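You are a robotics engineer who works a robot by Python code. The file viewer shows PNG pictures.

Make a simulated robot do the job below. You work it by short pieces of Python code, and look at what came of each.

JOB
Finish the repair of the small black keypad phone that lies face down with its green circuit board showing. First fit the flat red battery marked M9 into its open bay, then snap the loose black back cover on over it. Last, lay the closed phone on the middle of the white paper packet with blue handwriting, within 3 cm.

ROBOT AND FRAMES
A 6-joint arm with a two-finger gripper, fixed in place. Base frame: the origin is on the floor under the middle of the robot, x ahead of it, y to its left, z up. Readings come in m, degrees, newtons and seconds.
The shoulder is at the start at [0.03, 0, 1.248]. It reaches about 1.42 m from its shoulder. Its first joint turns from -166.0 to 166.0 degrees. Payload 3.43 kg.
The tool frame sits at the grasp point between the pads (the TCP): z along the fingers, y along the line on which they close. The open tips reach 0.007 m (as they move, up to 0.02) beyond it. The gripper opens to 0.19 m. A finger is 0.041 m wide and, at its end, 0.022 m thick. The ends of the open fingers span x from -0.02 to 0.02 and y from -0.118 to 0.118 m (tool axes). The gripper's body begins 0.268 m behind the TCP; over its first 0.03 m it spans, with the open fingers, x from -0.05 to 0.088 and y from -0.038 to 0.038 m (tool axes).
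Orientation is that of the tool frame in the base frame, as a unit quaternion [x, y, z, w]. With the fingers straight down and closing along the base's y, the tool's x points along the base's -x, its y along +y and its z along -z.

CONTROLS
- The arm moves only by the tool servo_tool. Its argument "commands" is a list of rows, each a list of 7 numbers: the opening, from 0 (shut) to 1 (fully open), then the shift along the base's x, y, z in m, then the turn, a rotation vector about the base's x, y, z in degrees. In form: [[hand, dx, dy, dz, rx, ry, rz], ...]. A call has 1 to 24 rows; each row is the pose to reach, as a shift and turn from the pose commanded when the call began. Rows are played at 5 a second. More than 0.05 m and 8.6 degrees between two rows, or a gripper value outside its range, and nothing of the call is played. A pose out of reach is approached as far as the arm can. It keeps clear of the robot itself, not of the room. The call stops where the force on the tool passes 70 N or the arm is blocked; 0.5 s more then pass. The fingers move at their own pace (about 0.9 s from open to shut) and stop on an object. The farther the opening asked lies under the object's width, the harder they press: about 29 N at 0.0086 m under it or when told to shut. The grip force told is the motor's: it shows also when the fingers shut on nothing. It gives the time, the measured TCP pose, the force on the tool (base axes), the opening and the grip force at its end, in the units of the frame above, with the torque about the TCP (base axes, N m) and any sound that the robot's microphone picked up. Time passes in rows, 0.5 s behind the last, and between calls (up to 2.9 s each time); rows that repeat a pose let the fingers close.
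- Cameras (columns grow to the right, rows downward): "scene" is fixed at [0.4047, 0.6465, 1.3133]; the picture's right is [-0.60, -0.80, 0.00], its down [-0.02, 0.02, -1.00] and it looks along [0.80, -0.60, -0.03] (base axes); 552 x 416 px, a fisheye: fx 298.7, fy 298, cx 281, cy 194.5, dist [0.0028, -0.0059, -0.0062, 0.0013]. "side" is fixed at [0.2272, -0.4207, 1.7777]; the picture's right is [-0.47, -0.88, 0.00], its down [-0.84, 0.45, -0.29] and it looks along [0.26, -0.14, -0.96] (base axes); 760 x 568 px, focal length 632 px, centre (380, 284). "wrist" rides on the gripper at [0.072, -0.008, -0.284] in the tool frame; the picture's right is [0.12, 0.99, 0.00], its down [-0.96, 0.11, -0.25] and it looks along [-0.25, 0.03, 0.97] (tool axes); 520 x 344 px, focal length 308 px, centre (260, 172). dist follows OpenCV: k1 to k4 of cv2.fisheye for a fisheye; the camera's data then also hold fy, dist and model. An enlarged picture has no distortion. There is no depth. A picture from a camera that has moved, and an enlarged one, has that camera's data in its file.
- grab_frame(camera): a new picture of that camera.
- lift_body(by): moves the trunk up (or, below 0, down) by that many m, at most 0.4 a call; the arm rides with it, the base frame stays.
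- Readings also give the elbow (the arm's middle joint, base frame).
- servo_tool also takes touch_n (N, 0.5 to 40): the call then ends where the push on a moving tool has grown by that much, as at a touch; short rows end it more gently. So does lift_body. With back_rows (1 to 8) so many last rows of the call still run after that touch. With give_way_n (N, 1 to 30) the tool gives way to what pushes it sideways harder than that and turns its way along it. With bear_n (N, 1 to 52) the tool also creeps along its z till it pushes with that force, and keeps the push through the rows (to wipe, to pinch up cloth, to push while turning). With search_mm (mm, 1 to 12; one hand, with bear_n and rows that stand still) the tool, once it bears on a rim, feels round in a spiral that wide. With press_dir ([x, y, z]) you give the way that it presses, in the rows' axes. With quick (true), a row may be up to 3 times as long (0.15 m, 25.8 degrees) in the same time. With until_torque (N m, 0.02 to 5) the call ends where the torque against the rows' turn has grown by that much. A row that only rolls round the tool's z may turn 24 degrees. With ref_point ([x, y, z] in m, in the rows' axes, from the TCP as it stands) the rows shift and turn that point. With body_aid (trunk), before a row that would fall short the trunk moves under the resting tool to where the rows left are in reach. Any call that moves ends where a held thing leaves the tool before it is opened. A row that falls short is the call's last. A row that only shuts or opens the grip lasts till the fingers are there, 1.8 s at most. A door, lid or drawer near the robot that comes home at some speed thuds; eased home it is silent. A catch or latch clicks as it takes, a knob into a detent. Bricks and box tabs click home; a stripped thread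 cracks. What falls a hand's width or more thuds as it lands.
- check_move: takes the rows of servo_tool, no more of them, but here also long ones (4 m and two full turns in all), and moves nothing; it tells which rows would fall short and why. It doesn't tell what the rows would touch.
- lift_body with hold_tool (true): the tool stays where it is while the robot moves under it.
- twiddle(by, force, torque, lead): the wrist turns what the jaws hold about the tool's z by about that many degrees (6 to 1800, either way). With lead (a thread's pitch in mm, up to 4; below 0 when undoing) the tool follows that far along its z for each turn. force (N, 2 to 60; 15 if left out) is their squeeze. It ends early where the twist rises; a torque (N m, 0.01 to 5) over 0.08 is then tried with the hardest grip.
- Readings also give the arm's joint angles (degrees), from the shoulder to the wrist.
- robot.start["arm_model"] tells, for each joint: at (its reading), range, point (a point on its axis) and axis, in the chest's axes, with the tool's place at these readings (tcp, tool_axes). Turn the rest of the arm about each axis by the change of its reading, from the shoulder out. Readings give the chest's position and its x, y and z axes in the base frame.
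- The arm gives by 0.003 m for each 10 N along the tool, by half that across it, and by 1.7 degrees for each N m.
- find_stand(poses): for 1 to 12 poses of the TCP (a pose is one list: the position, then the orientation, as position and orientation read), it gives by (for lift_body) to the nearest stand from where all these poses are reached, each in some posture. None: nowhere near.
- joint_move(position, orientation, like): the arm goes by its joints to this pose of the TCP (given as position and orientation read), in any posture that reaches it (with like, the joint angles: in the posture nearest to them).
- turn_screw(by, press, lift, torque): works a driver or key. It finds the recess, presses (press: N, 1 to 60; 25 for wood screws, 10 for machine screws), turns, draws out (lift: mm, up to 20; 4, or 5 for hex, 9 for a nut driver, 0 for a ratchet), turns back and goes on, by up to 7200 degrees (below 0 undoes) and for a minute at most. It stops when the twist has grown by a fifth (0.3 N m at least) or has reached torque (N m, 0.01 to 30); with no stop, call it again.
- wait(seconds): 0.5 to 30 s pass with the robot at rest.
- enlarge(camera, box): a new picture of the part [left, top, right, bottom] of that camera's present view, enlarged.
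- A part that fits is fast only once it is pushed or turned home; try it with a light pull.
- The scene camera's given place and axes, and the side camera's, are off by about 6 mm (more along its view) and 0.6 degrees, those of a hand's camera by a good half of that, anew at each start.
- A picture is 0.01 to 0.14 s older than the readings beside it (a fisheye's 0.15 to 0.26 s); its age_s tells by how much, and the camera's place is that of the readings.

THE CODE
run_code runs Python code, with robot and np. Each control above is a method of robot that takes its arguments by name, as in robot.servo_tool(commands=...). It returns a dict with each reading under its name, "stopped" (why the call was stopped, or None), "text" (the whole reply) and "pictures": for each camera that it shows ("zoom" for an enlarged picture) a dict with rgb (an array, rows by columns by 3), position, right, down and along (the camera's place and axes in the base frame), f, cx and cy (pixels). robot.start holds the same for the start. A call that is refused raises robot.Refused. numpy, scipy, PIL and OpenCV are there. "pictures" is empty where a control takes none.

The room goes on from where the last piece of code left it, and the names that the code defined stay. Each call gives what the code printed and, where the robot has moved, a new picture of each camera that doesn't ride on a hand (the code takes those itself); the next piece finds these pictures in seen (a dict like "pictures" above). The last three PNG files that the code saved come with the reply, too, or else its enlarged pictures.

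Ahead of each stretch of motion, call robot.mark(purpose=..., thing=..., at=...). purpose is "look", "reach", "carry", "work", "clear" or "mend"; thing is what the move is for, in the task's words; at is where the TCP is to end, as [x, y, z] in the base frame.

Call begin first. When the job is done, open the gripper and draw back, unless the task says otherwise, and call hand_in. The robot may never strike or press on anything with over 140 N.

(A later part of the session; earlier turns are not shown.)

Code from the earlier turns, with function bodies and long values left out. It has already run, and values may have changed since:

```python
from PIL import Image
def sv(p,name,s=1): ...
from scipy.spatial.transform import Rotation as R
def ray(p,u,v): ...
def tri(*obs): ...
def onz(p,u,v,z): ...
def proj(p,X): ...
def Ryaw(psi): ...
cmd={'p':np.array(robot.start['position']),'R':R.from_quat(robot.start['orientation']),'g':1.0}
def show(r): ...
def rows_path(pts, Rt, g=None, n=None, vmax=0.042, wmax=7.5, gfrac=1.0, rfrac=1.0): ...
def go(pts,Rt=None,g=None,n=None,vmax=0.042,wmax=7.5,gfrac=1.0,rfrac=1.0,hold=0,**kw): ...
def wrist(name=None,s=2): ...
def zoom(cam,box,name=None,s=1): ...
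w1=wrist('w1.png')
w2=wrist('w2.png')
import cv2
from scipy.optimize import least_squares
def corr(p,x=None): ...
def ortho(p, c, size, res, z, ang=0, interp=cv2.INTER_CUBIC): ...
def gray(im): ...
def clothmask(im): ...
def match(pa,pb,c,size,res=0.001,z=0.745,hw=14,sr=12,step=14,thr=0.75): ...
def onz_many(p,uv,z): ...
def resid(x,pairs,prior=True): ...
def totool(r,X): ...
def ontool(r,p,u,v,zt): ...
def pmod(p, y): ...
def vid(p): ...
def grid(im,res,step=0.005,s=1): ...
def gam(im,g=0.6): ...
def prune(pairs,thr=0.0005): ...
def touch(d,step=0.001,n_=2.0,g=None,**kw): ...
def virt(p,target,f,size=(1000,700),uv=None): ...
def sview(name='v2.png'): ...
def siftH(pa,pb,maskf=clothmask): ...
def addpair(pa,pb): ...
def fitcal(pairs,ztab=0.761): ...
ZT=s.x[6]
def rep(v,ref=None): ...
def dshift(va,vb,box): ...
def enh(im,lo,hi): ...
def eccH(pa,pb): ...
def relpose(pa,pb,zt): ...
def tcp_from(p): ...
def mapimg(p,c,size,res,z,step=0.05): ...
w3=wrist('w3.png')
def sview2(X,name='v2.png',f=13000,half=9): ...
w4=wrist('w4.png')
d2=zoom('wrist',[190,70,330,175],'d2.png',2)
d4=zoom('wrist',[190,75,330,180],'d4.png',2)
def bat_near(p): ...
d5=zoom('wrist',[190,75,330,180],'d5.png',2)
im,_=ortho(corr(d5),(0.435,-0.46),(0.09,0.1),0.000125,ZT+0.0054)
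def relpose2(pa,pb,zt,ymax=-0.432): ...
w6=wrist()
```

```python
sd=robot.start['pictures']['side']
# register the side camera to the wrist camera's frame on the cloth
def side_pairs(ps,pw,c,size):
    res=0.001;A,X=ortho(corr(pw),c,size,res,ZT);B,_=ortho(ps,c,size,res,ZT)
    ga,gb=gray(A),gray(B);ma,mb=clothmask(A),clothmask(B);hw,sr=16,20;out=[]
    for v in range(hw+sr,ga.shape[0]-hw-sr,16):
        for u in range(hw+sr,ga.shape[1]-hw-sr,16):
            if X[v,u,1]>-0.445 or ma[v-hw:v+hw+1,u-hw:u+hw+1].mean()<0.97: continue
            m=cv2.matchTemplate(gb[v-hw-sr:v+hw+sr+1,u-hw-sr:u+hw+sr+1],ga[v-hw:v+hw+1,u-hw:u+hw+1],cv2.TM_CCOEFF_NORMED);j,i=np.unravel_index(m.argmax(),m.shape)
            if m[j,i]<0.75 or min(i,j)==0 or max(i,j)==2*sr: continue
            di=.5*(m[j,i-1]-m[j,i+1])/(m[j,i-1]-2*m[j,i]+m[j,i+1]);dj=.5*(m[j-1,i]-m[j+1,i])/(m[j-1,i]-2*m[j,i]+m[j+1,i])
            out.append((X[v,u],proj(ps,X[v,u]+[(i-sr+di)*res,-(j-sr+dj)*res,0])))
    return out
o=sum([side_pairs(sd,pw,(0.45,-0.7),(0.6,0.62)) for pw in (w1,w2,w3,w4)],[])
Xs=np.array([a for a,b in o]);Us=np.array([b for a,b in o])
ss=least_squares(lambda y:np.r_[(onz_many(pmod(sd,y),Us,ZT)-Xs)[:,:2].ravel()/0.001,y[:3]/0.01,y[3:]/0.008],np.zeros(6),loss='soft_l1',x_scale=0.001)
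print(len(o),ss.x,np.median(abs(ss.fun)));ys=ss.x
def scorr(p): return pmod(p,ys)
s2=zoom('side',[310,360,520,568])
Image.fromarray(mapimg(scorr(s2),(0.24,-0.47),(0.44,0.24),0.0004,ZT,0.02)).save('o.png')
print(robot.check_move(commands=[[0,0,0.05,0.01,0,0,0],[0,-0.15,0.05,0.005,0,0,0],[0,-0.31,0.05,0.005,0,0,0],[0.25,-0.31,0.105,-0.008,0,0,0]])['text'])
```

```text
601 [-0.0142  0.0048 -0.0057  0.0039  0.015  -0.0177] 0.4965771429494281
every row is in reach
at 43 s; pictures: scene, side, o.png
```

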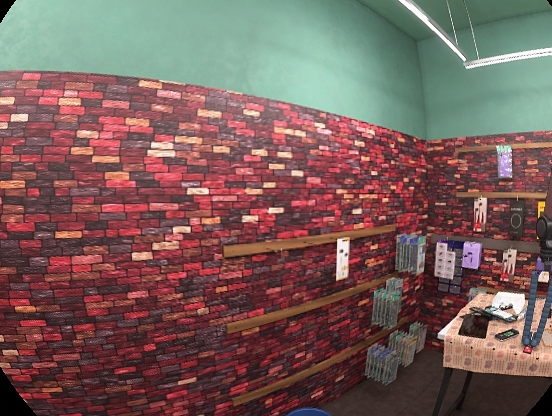

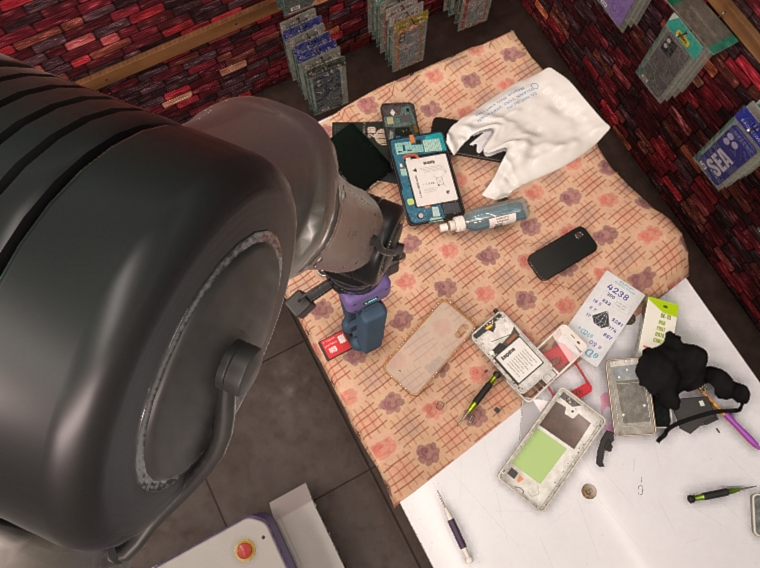

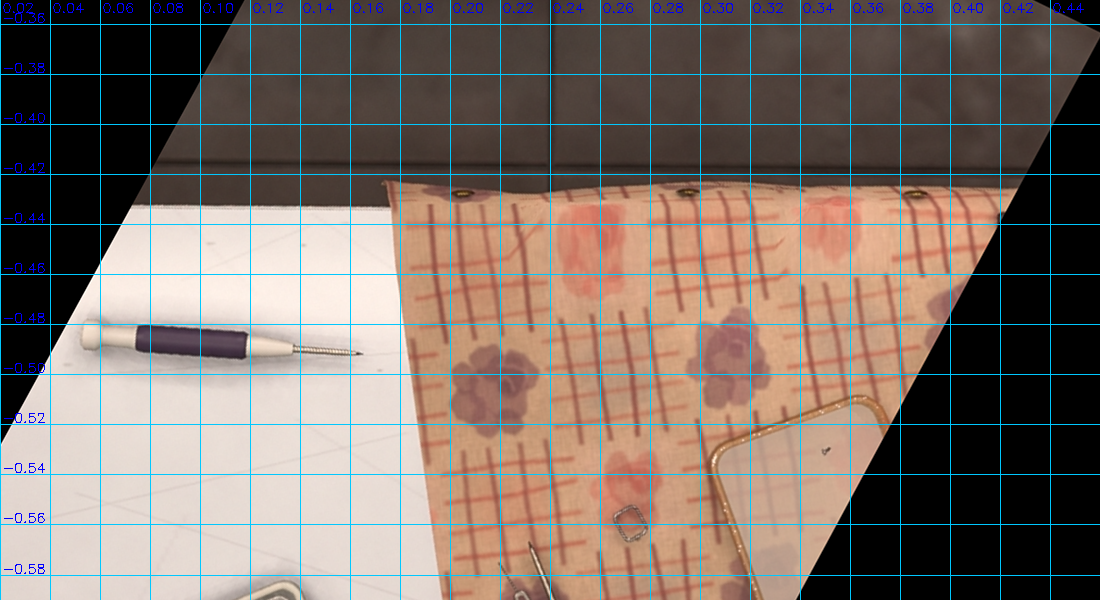

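```python
robot.mark(purpose='work',thing='red battery M9',at=[0.215,-0.450,0.786])
cmd['p']=np.array([0.4358,-0.5040,0.7815])
r=go([[0.4358,-0.505,0.797],[0.4358,-0.46,0.797],[0.4358,-0.4495,0.7945],[0.4358,-0.4495,0.7875]],vmax=0.018)
r=touch([0,0,-0.005],step=0.001,n_=2.5)
cmd['p']=np.array([0.4358,-0.4495,0.7853])
r=go([[0.43,-0.4525,0.7853],[0.42,-0.451,0.7853],[0.215,-0.451,0.7853]],vmax=0.016,bear_n=4)
r7=r;w7=wrist('w7.png')
d7=zoom('wrist',[170,105,350,225],'d7.png',2)
```

```text
pos [0.4357, -0.4473, 0.787] ypr [-91.05  -0.25  -0.24] F [0.1, 0.9, 0.4] T [0.0, -0.03, 0.01] w 0.0 gf 27.5 stopped None
pos [0.4363, -0.4485, 0.7861] ypr [-91.05  -0.24  -0.08] F [0.2, -0.2, 1.4] T [-0.01, -0.01, 0.02] w 0.0 gf 23.2 stopped stopped in row 4: the force on the tool changed by as much as was asked; the commanded pose now lies on the row's line, as far along as the tool got
pos [0.2152, -0.4485, 0.7856] ypr [-91.05  -0.24  -0.08] F [1.4, 0.7, 2.4] T [0.01, -0.07, 0.0] w 0.0 gf 22.9 stopped None
at 49 s; pictures: scene, side, w7.png, d7.png
```

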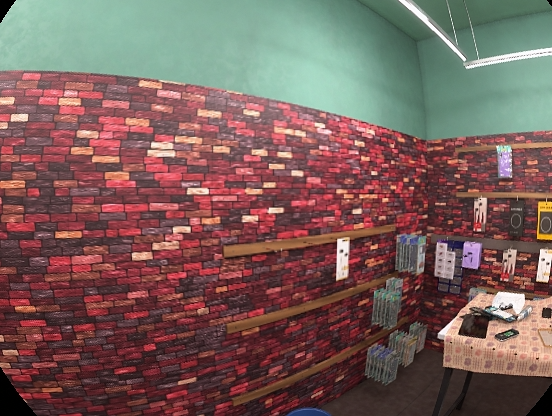

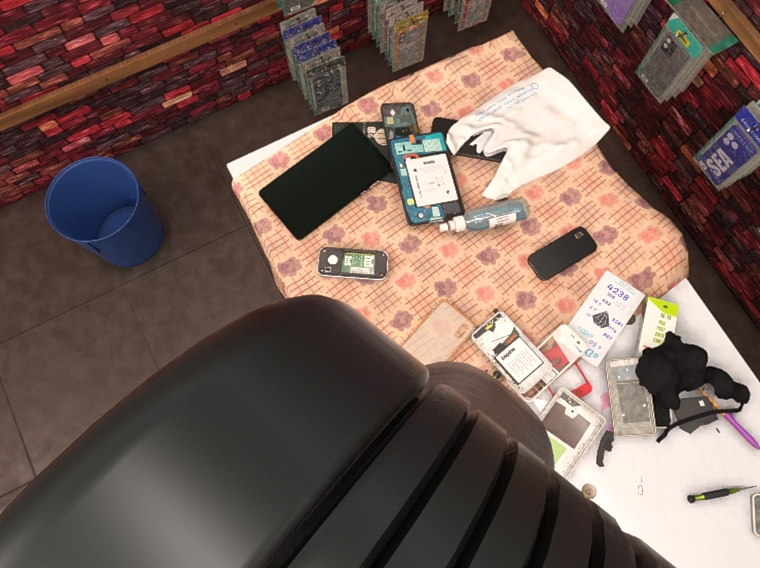

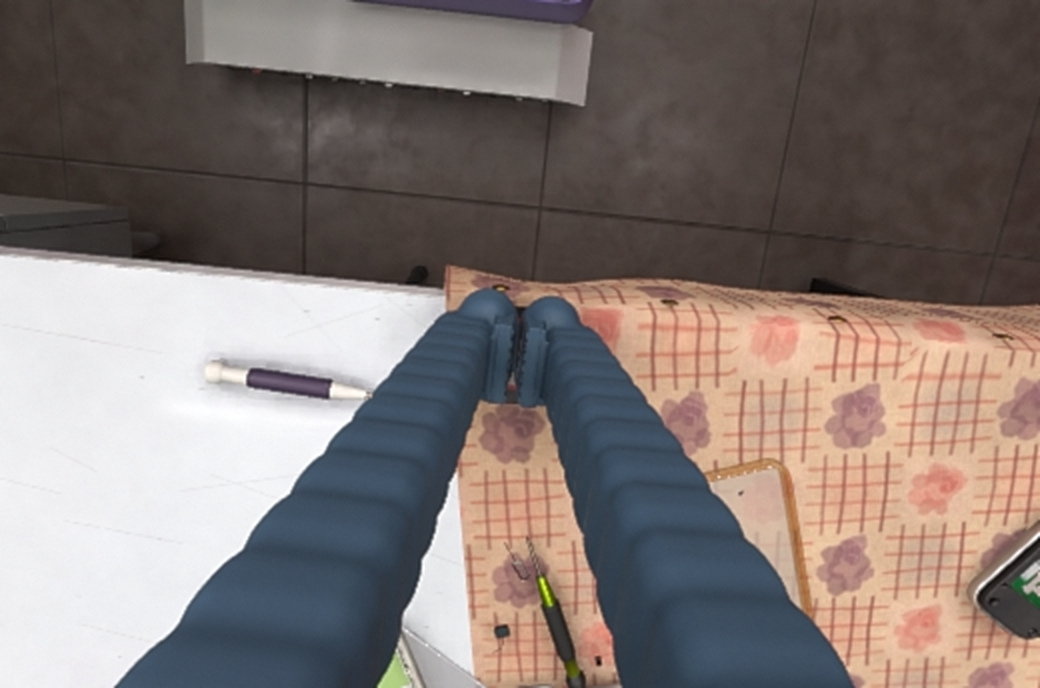

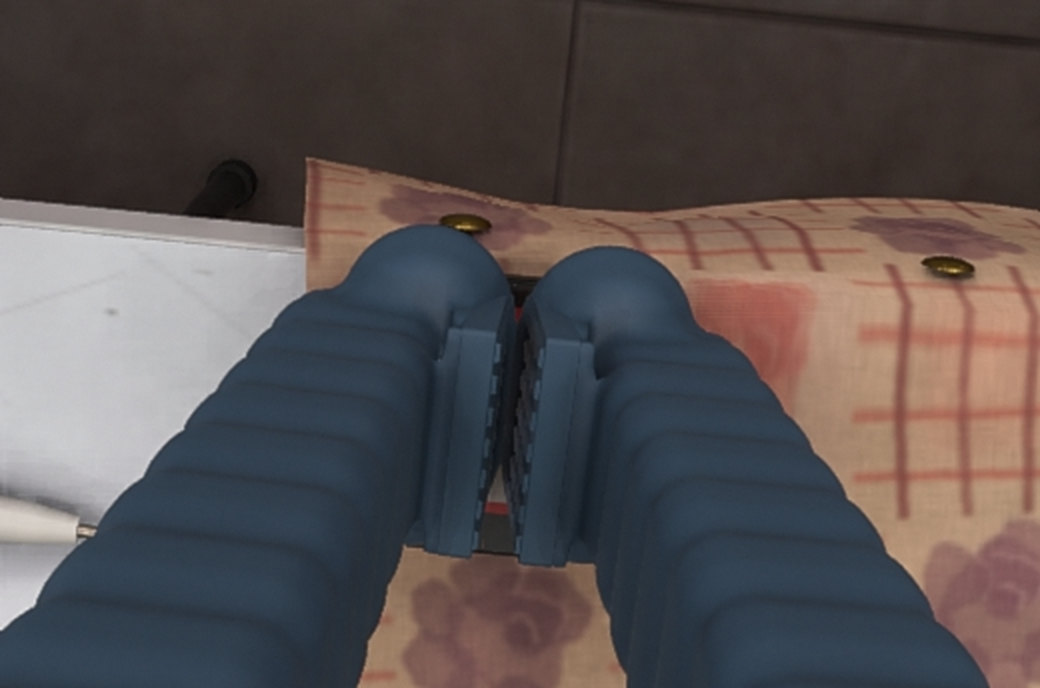

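```python
c=corr(d7)
print('batt far',onz(c,497/2,555/2,ZT+0.0054),'near top',onz(c,520/2,284/2,ZT+0.0054),'near bottom',onz(c,520/2,275/2,ZT))
for q in [(5,222),(300,248),(5,199),(306,158)]: print(q,onz(c,q[0]/2,q[1]/2,ZT))
print('driver',onz(c,88/2,531/2,ZT+0.004),onz(c,0,519/2,ZT+0.005))
for q in [(0,253),(440,292),(335,385),(250,378)]: print(q,onz(corr(w7),q[0]/2,q[1]/2,ZT))
print('tcp',tcp_from(d7),r7['position'])
```

```text
batt far [ 0.2151 -0.4811  0.7664] near top [ 0.2143 -0.4296  0.7664] near bottom [ 0.2143 -0.4291  0.761 ]
(5, 222) [ 0.1215 -0.4285  0.761 ]
(300, 248) [ 0.1744 -0.428   0.761 ]
(5, 199) [ 0.1214 -0.4243  0.761 ]
(306, 158) [ 0.1743 -0.4117  0.761 ]
driver [ 0.1392 -0.4842  0.765 ] [ 0.1232 -0.483   0.766 ]
(0, 253) [-0.0497 -0.4277  0.761 ]
(440, 292) [ 0.1725 -0.4259  0.761 ]
(335, 385) [ 0.1199 -0.4817  0.761 ]
(250, 378) [ 0.0747 -0.4821  0.761 ]
tcp [ 0.2142 -0.4515  0.7856] [0.2152, -0.4485, 0.7856]
at 49 s; pictures: none, as the robot has not moved
```

```python
robot.mark(purpose='work',thing='red battery M9',at=[0.127,-0.429,0.786])
pts=[(-0.006,0.0005),(-0.016,0.001),(-0.028,0.0012),(-0.04,0.0012),(-0.051,0.0012),(-0.060,0.0013),(-0.066,0.003),(-0.072,0.007),(-0.078,0.012),(-0.083,0.0165),(-0.086,0.0198),(-0.087,0.0210)]
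r=robot.servo_tool(commands=[[0,x,y,0,0,0,0] for x,y in pts],bear_n=4);show(r);cmd['p']=cmd['p']+[-0.087,0.021,0]
r8=r;w8=wrist()
d8=zoom('wrist',[170,105,350,225],'d8.png',2);c=corr(d8)
print('batt far',onz(c,497/2,555/2,ZT+0.0054),'near top',onz(c,520/2,284/2,ZT+0.0054),tcp_from(d8))
```

```text
pos [0.1609, -0.4476, 0.7849] ypr [-90.97  -0.08   0.24] F [-0.4, -0.8, 2.7] T [-0.01, -0.08, 0.01] w 0.0 gf 27.1 stopped None
batt far [ 0.1627 -0.479   0.7664] near top [ 0.1618 -0.4274  0.7664] [ 0.1616 -0.449   0.7867]
at 51 s; pictures: scene, side, d8.png
```

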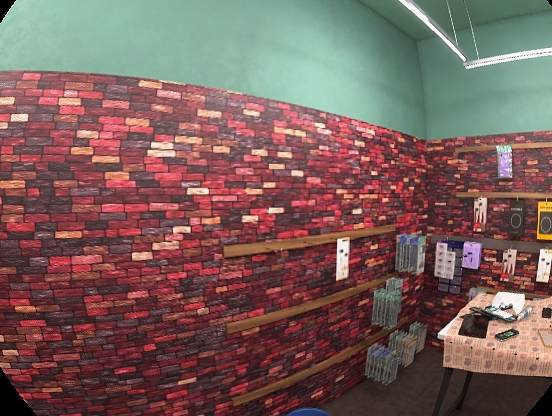

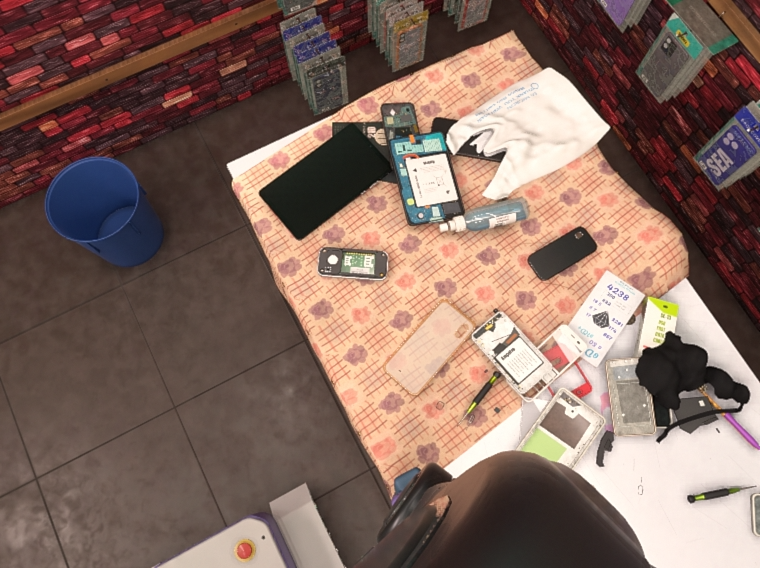

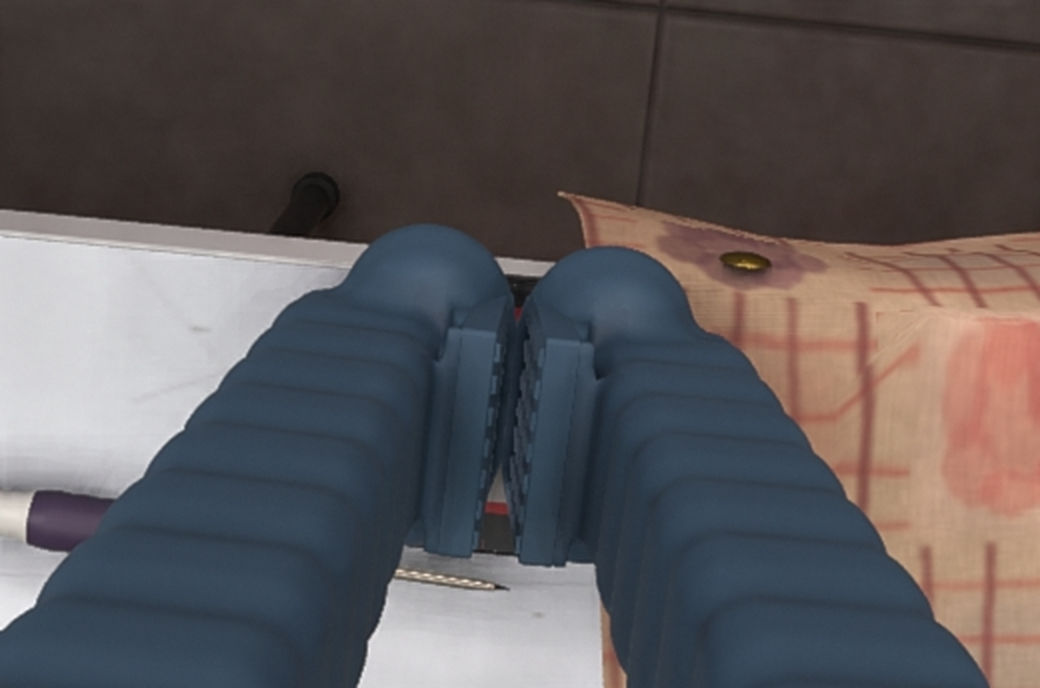

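```python
print(r8['text'])
print(robot.check_move(commands=[[0,-0.006,0,0,0,0,0],[0,-0.02,0.008,0,0,0,0],[0,-0.033,0.02,0,0,0,0],[0.25,-0.033,0.045,-0.01,0,0,0]])['text'])
print(robot.find_stand(poses=[[0.128,-0.428,0.786,*r8['orientation']],[0.128,-0.402,0.775,*r8['orientation']],[0.128,-0.402,0.82,*r8['orientation']]])['text'])
```

```text
time: 50.9
position: [0.1609, -0.4476, 0.7849]
orientation: [0.713, 0.701, 0.001, 0.002]
force: [-0.4, -0.8, 2.7]
ft_torque: [-0.01, -0.08, 0.01]
grip_width: 0.0
grip_force: 27.1
joint angles: [73.8, 43.3, 0.0, 137.3, -9.1, -0.7, 26.4]
elbow: [0.1471, -0.4047, 1.6317]
out of reach, approached as far as the arm can: row 6 (row 6: the arm can't take that pose from this posture; short by 0.007 m and 0.0 degrees)
joints allow a turn about the tool's z of: [310.0, -350.0]
trunk travel left (down, up): [-0.225, 0.215]
chest position: [-0.0004, -0.0008, 1.2463]
chest axes: [[1.0, 0.0, -0.0001], [0.0, 1.0, 0.0], [0.0001, 0.0, 1.0]]
every row is in reach
by: 0.0
at 51 s; pictures: scene, side
```

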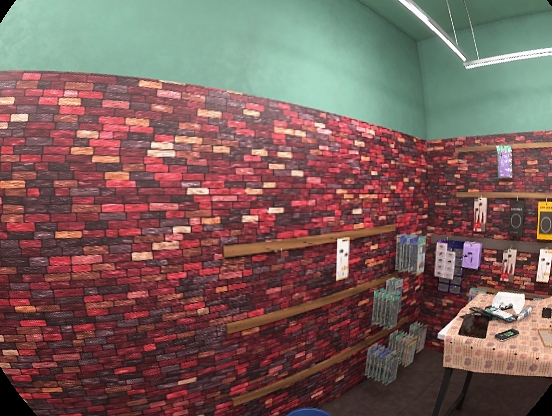

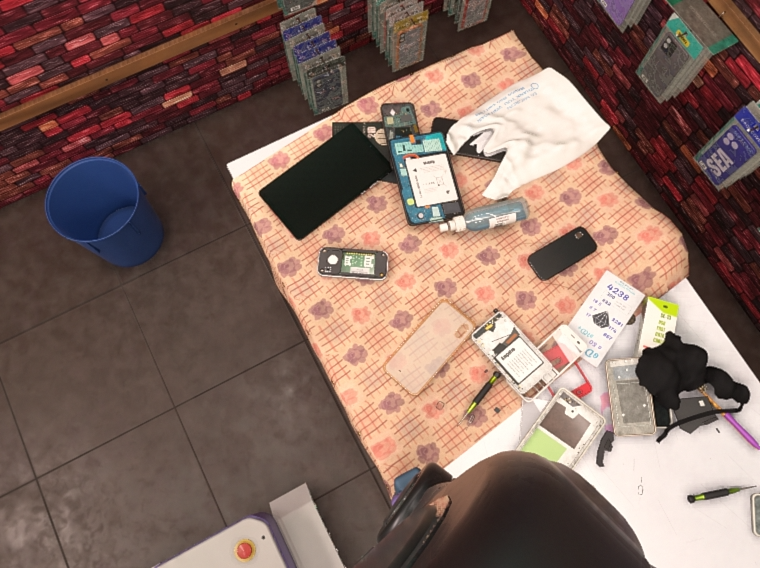

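```python
pts=[(-0.002,0),(-0.005,0),(-0.009,0),(-0.013,0.001),(-0.017,0.004),(-0.021,0.008),(-0.025,0.012),(-0.028,0.016),(-0.030,0.0185),(-0.031,0.0195)]
r=robot.servo_tool(commands=[[0,x,y,0,0,0,0] for x,y in pts],bear_n=4);print(r['text']);show(r)
r8=r;w8=wrist()
d8=zoom('wrist',[170,105,350,225],'d8.png',2);c=corr(d8)
print('batt far',onz(c,497/2,555/2,ZT+0.0054),'near top',onz(c,520/2,284/2,ZT+0.0054),tcp_from(d8))
```

```text
time: 53.1
position: [0.1311, -0.43, 0.7835]
orientation: [0.713, 0.701, -0.001, 0.004]
force: [0.5, -0.4, 5.4]
ft_torque: [-0.08, -0.02, 0.03]
grip_width: 0.0
grip_force: 23.5
joint angles: [76.9, 43.1, 0.0, 140.6, -1.4, -4.0, 15.5]
elbow: [0.1258, -0.4124, 1.6337]
joints allow a turn about the tool's z of: [170.0, -190.0]
trunk travel left (down, up): [-0.225, 0.215]
chest position: [-0.0004, -0.0009, 1.2463]
chest axes: [[1.0, 0.0, -0.0002], [0.0, 1.0, 0.0], [0.0002, 0.0, 1.0]]
pos [0.1311, -0.43, 0.7835] ypr [-90.97  -0.4    0.25] F [0.5, -0.4, 5.4] T [-0.08, -0.02, 0.03] w 0.0 gf 23.5 stopped None
batt far [ 0.1318 -0.4604  0.7664] near top [ 0.1309 -0.4092  0.7664] [ 0.1307 -0.4312  0.7845]
at 53 s; pictures: scene, side, d8.png
```

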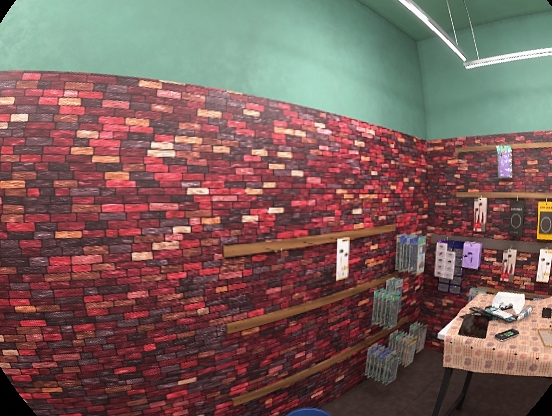

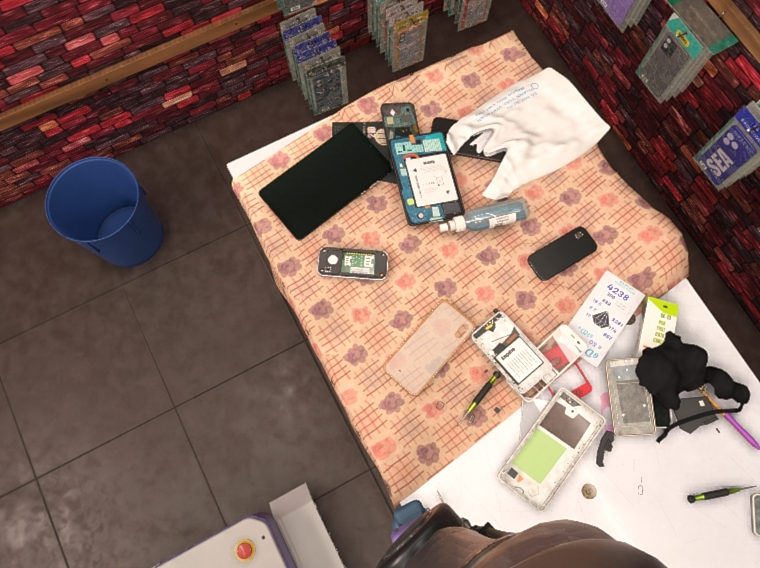

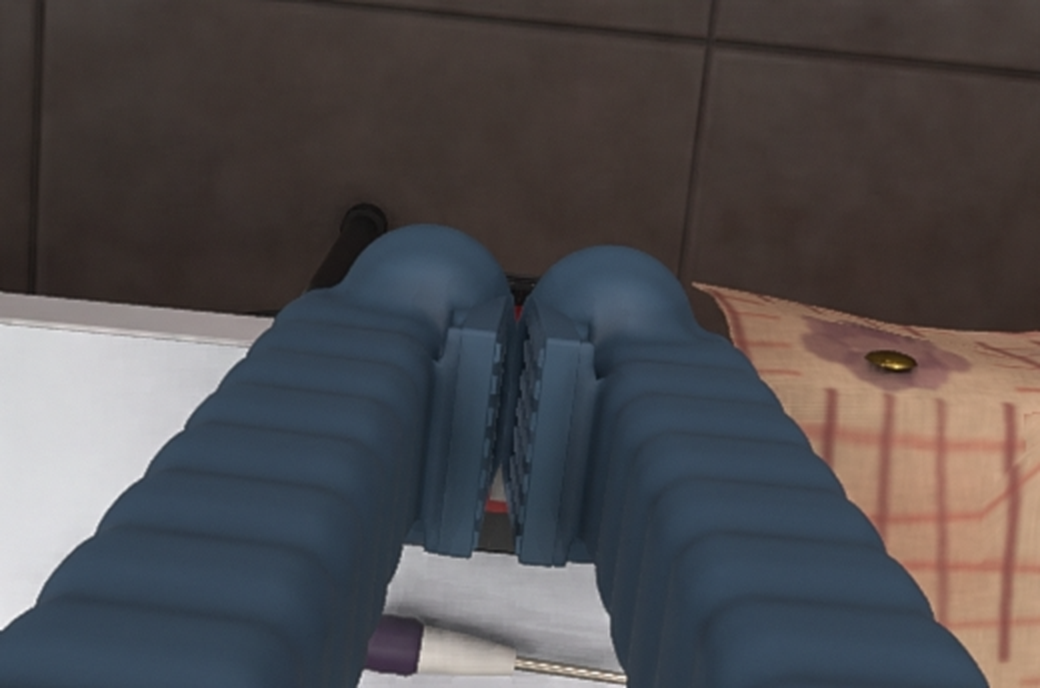

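```python
for q in [(5,319),(245,342),(5,325)]: print(q,onz(c,q[0]/2,q[1]/2,ZT-0.001))
print('batt far',onz(c,497/2,554/2,ZT+0.0044),'near top',onz(c,520/2,283/2,ZT+0.0044))
print(onz(c,693/2,283/2,ZT-0.001),onz(c,738/2,350/2,ZT-0.001))
d8b=zoom('wrist',[230,140,290,210],'d8b.png',2)
```

```text
(5, 319) [ 0.0388 -0.4261  0.76  ]
(245, 342) [ 0.0823 -0.4261  0.76  ]
(5, 325) [ 0.0388 -0.4272  0.76  ]
batt far [ 0.1318 -0.4606  0.7654] near top [ 0.1309 -0.4092  0.7654]
[ 0.1623 -0.4072  0.76  ] [ 0.1721 -0.4188  0.76  ]
at 53 s; pictures: d8b.png
```

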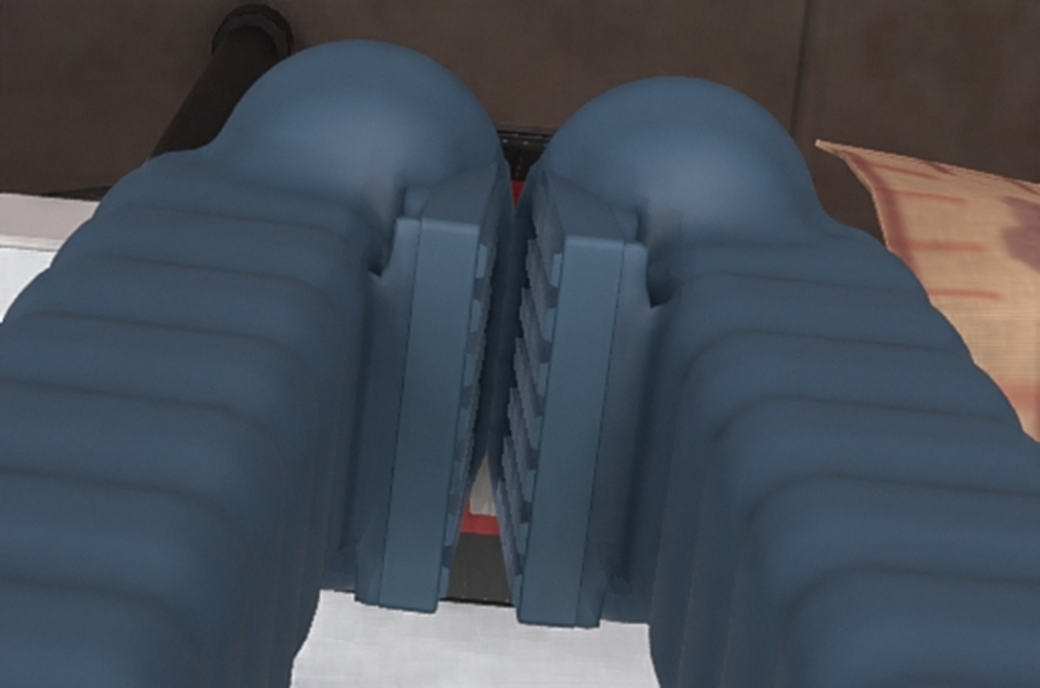

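```python
rows=[[0,-0.003,0.001,0,0,0,0],[0,-0.007,0.002,0,0,0,0],[0,-0.010,0.003,0,0,0,0]]
print(robot.check_move(commands=rows+[[0.22,-0.01,0.033,0.005,0,0,0],[0.22,-0.01,0.033,-0.01,0,0,0]])['text'])
r=robot.servo_tool(commands=rows,bear_n=4);show(r)
d9=zoom('wrist',[170,105,350,225]);c=corr(d9);print(tcp_from(d9))
cmd['p']=np.array(r['position'])+[0,0,-0.001];cmd['g']=0
robot.mark(purpose='reach',thing='red battery M9',at=[0.121,-0.401,0.775])
rows=[[0,0,0,0.003,0,0,0],[0,0,0.001,0.007,0,0,0],[0.12,0,0.007,0.009,0,0,0],[0.23,0,0.016,0.009,0,0,0],[0.23,0,0.024,0.007,0,0,0],[0.23,0,0.028,0.004,0,0,0]]
r=robot.servo_tool(commands=rows);show(r);print(r['joint angles']);cmd['p']=cmd['p']+[0,0.028,0.004];cmd['g']=0.23;r10=r
d10=zoom('wrist',[170,125,350,245],'d10.png',2);print(tcp_from(d10))
im,_=ortho(corr(d10),(0.121,-0.425),(0.1,0.1),0.000125,ZT+0.0044);Image.fromarray(grid(gam(im,0.8),0.000125)).save('o.png')
```

```text
every row is in reach
pos [0.1201, -0.425, 0.7844] ypr [-90.97  -0.24   0.25] F [1.1, -0.1, 5.1] T [-0.1, -0.05, 0.02] w 0.0 gf 22.7 stopped None
[ 0.1194 -0.4274  0.7855]
pos [0.1206, -0.3986, 0.7873] ypr [-91.13  -0.16   0.  ] F [0.4, 0.1, 0.1] T [0.01, -0.01, -0.01] w 0.0434 gf 0.0 stopped None
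[77.2, 42.7, 0.0, 145.0, -0.2, -7.9, 14.0]
[ 0.1195 -0.4     0.7871]
at 56 s; pictures: scene, side, d10.png, o.png
```

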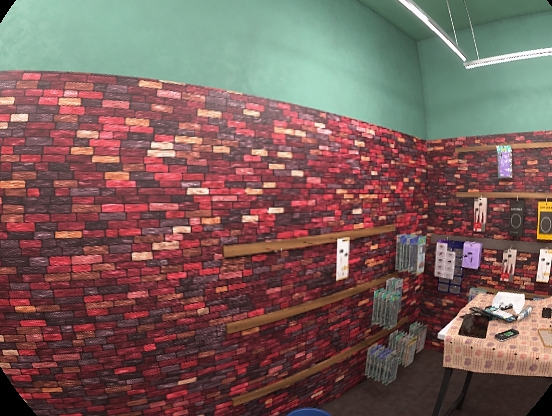

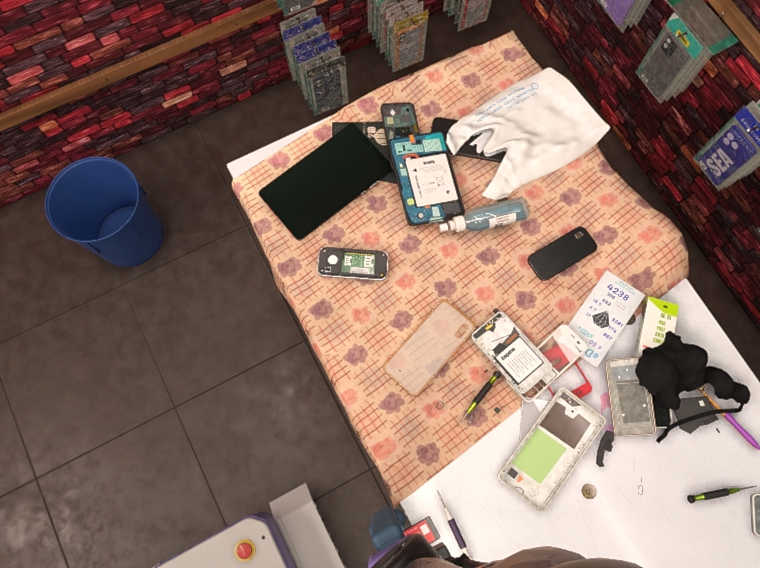

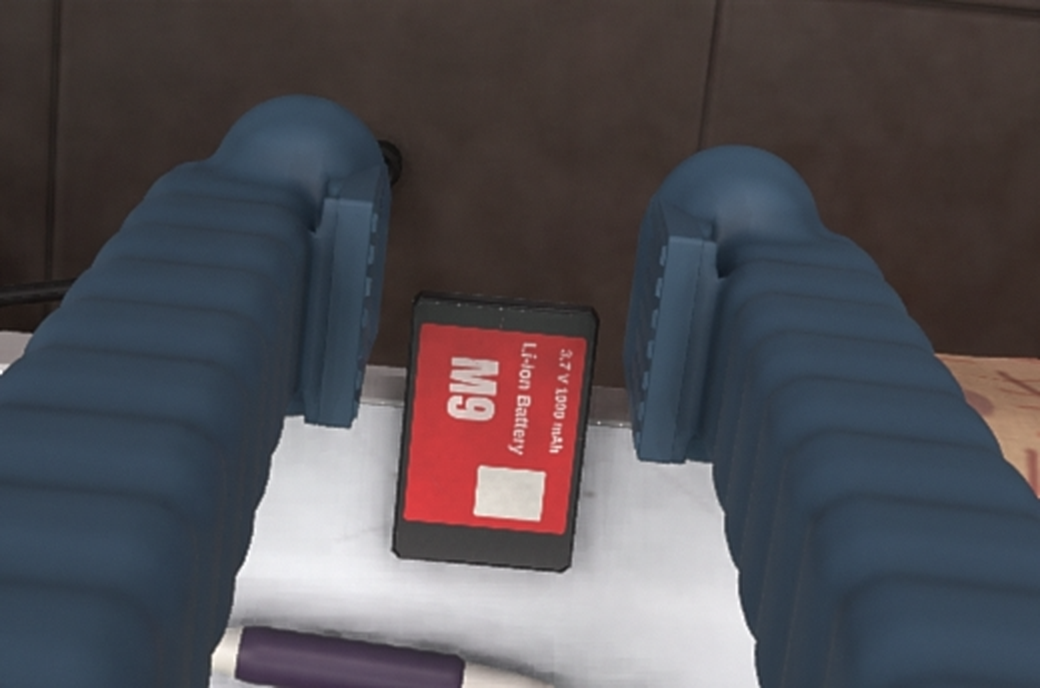

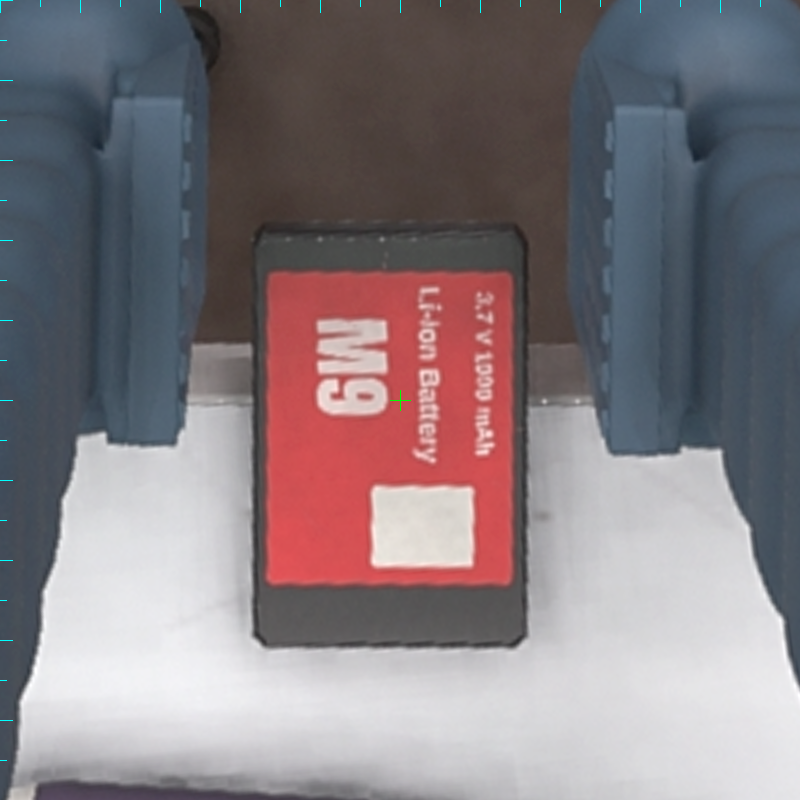

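```python
rows=[[0.215,0,-0.001,-0.003,0,0,0.4],[0.197,0,-0.002,-0.006,0,0,0.8],[0.197,0,-0.0025,-0.008,0,0,1.0],[0.197,0,-0.0025,-0.010,0,0,1.0],[0.197,0,-0.0025,-0.0115,0,0,1.0],[0.197,0,-0.0025,-0.013,0,0,1.0]]
r=robot.servo_tool(commands=rows,touch_n=2.5);show(r);r11=r
d11=zoom('wrist',[190,130,330,235],'d11.png',2);print(tcp_from(d11))
s3=zoom('side',[350,490,470,568],'s3.png',1.3)
```

```text
pos [0.1193, -0.3998, 0.7749] ypr [-90.16  -0.08   0.08] F [-0.3, 0.2, 0.1] T [-0.01, 0.0, 0.0] w 0.0374 gf 0.1 stopped None
[ 0.1207 -0.4024  0.7757]
at 57 s; pictures: scene, side, d11.png, s3.png
```

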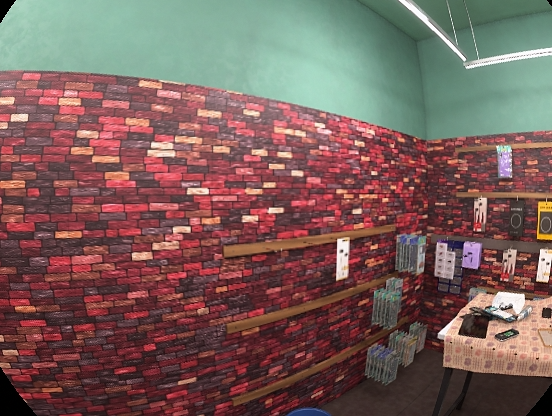

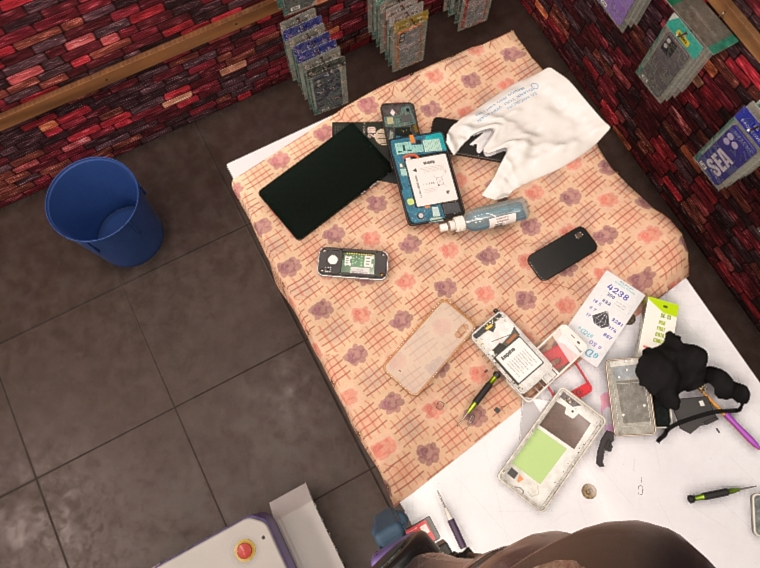

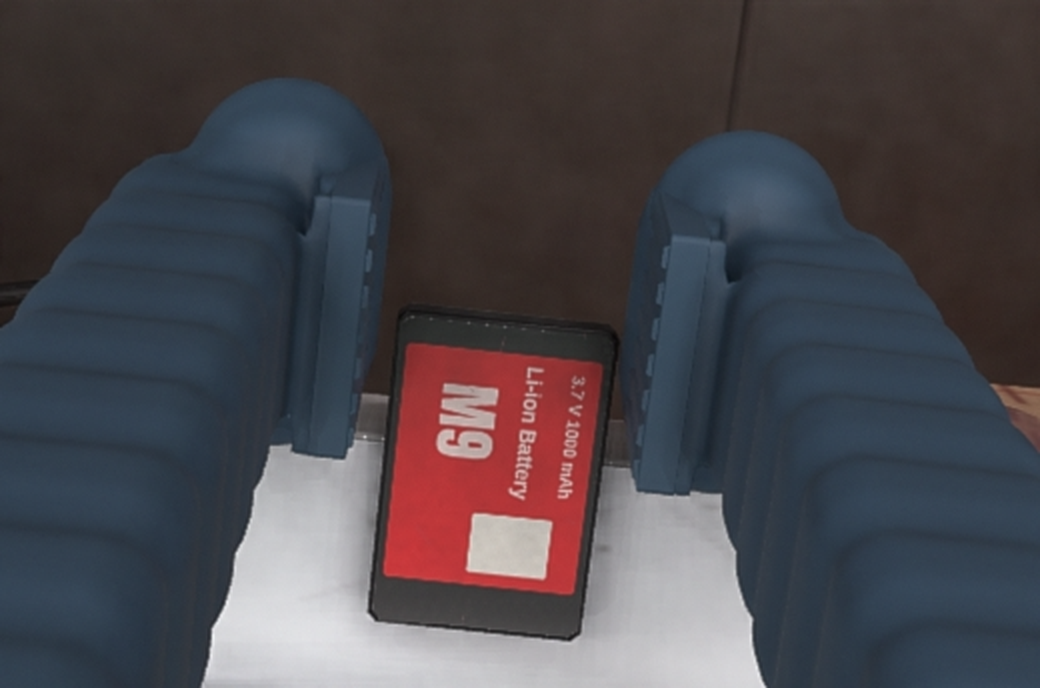

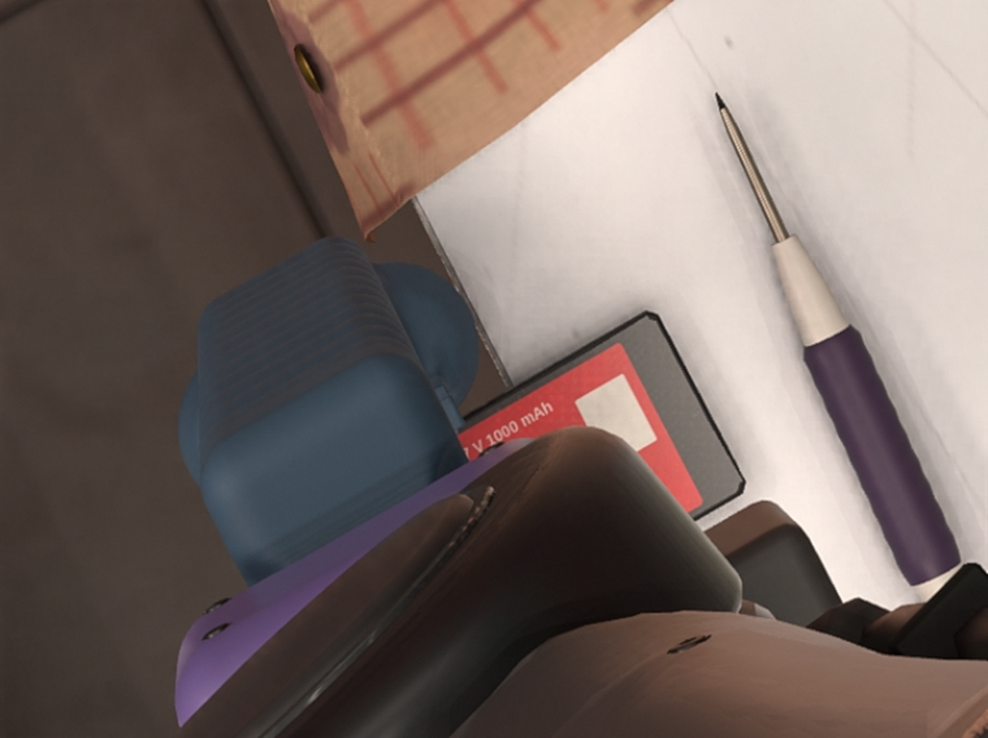

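```python
r=touch([0.0008,-0.003,0],step=0.001,n_=2.0,g=0.197)
g=0.150
r=robot.servo_tool(commands=[[0.178,0,0,0,0,0,0],[g,0,0,0,0,0,0],[g,0,0,0,0,0,0]]);show(r);cmd['g']=g;r12=r
d12=zoom('wrist',[190,130,330,235],'d12.png',2);print(tcp_from(d12))
```

```text
pos [0.1206, -0.4039, 0.7741] ypr [-90.16  -0.08   0.08] F [0.0, 0.6, 0.5] T [0.0, 0.01, 0.02] w 0.0374 gf 0.1 stopped None
pos [0.1205, -0.4024, 0.7746] ypr [-90.16  -0.08   0.08] F [0.3, 0.0, 2.9] T [-0.02, -0.03, -0.04] w 0.0337 gf 13.1 stopped None
[ 0.1217 -0.4044  0.7747]
at 59 s; pictures: scene, side, d12.png
```

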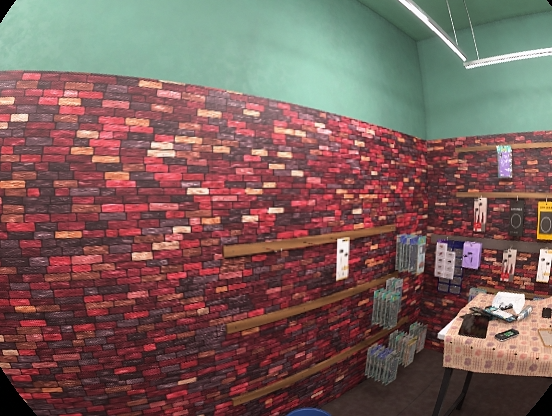

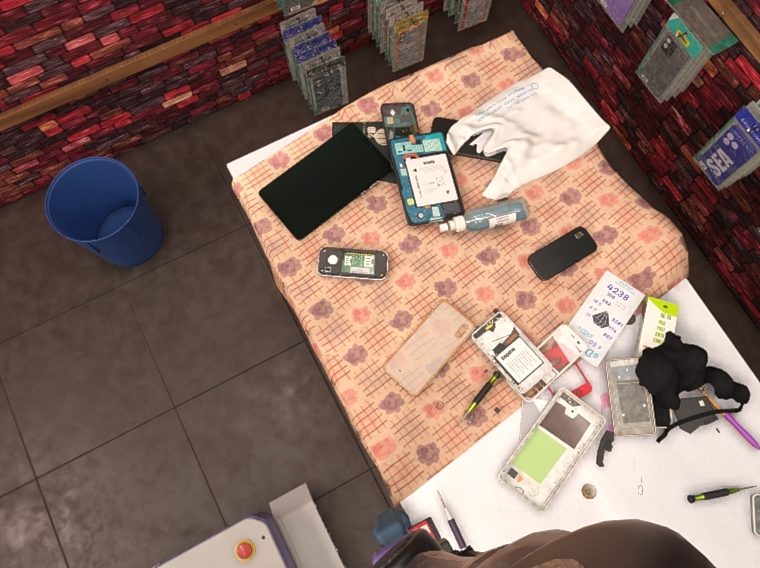

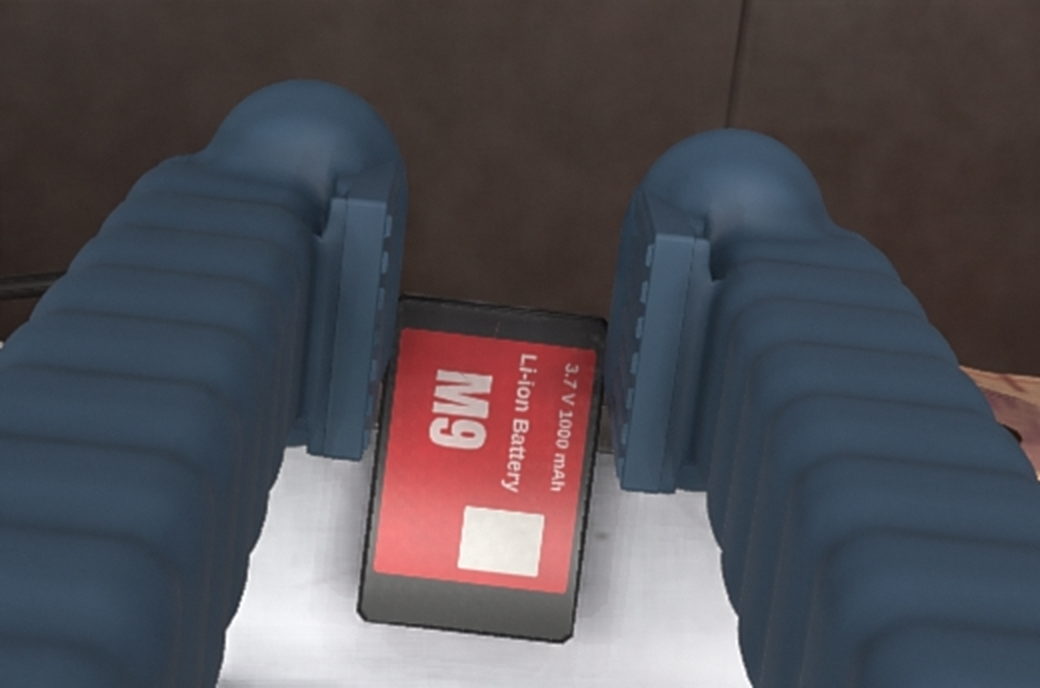

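```python
robot.mark(purpose='carry',thing='red battery M9',at=[0.52,-0.578,0.80])
cmd['p']=np.array([0.1205,-0.4030,0.7740]);cmd['R']=R.from_quat(r12['orientation'])
rows=[[g,0,0,0.002,0,0,0],[g,0,-0.001,0.005,0,0,0],[g,0,-0.004,0.009,0,0,0],[g,0,-0.010,0.012,0,0,0]]
r=robot.servo_tool(commands=rows);show(r);cmd['p']=cmd['p']+[0,-0.010,0.012];r13=r
d13=zoom('wrist',[190,130,330,235],'d13.png',2);print(tcp_from(d13))
```

```text
pos [0.122, -0.4135, 0.7858] ypr [-90.16   0.     0.  ] F [-0.6, 0.7, -0.4] T [0.01, 0.01, 0.0] w 0.0337 gf 12.9 stopped None
[ 0.1224 -0.4158  0.786 ]
at 61 s; pictures: scene, side, d13.png
```

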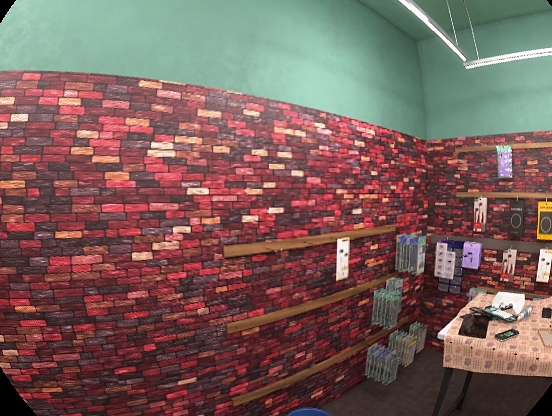

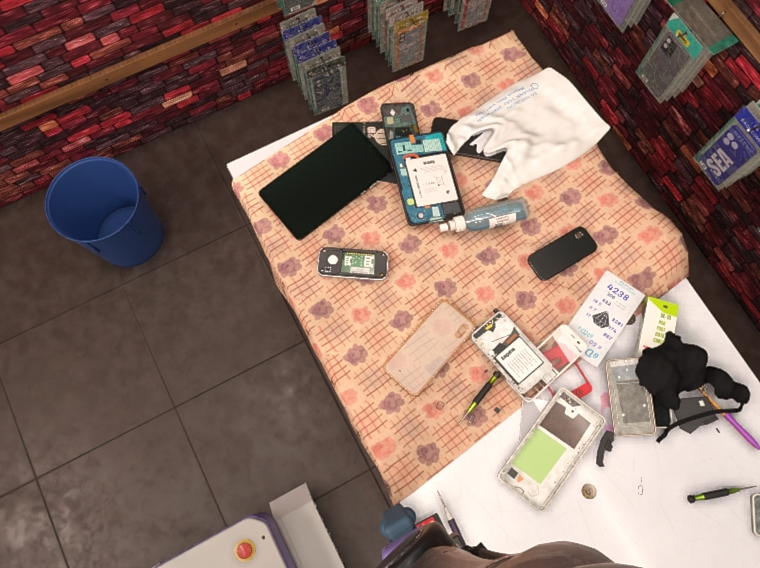

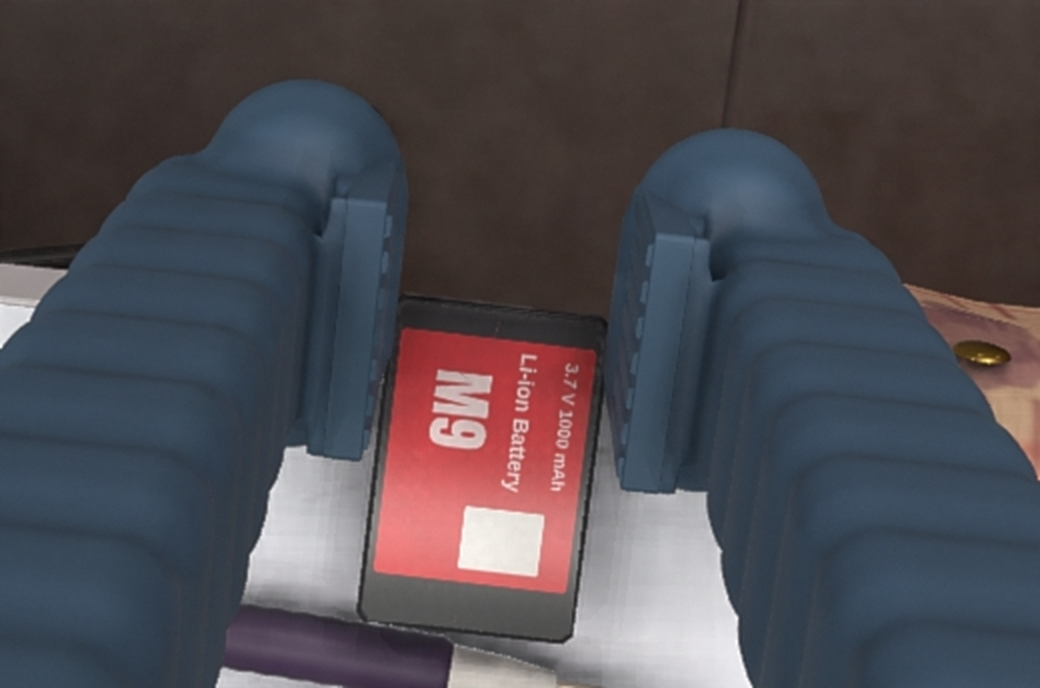

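```python
# battery model: top face ortho from a picture where it lay flat
BIM,BX=ortho(corr(d4),(0.436,-0.4531),(0.044,0.06),0.0001,ZT+0.0054,ang=0.3)
Image.fromarray(grid(gam(BIM),0.0001)).save('o.png')
h1=zoom('wrist',[215,168,300,232],'h1.png',2)
```

```text
at 61 s; pictures: o.png, h1.png
```

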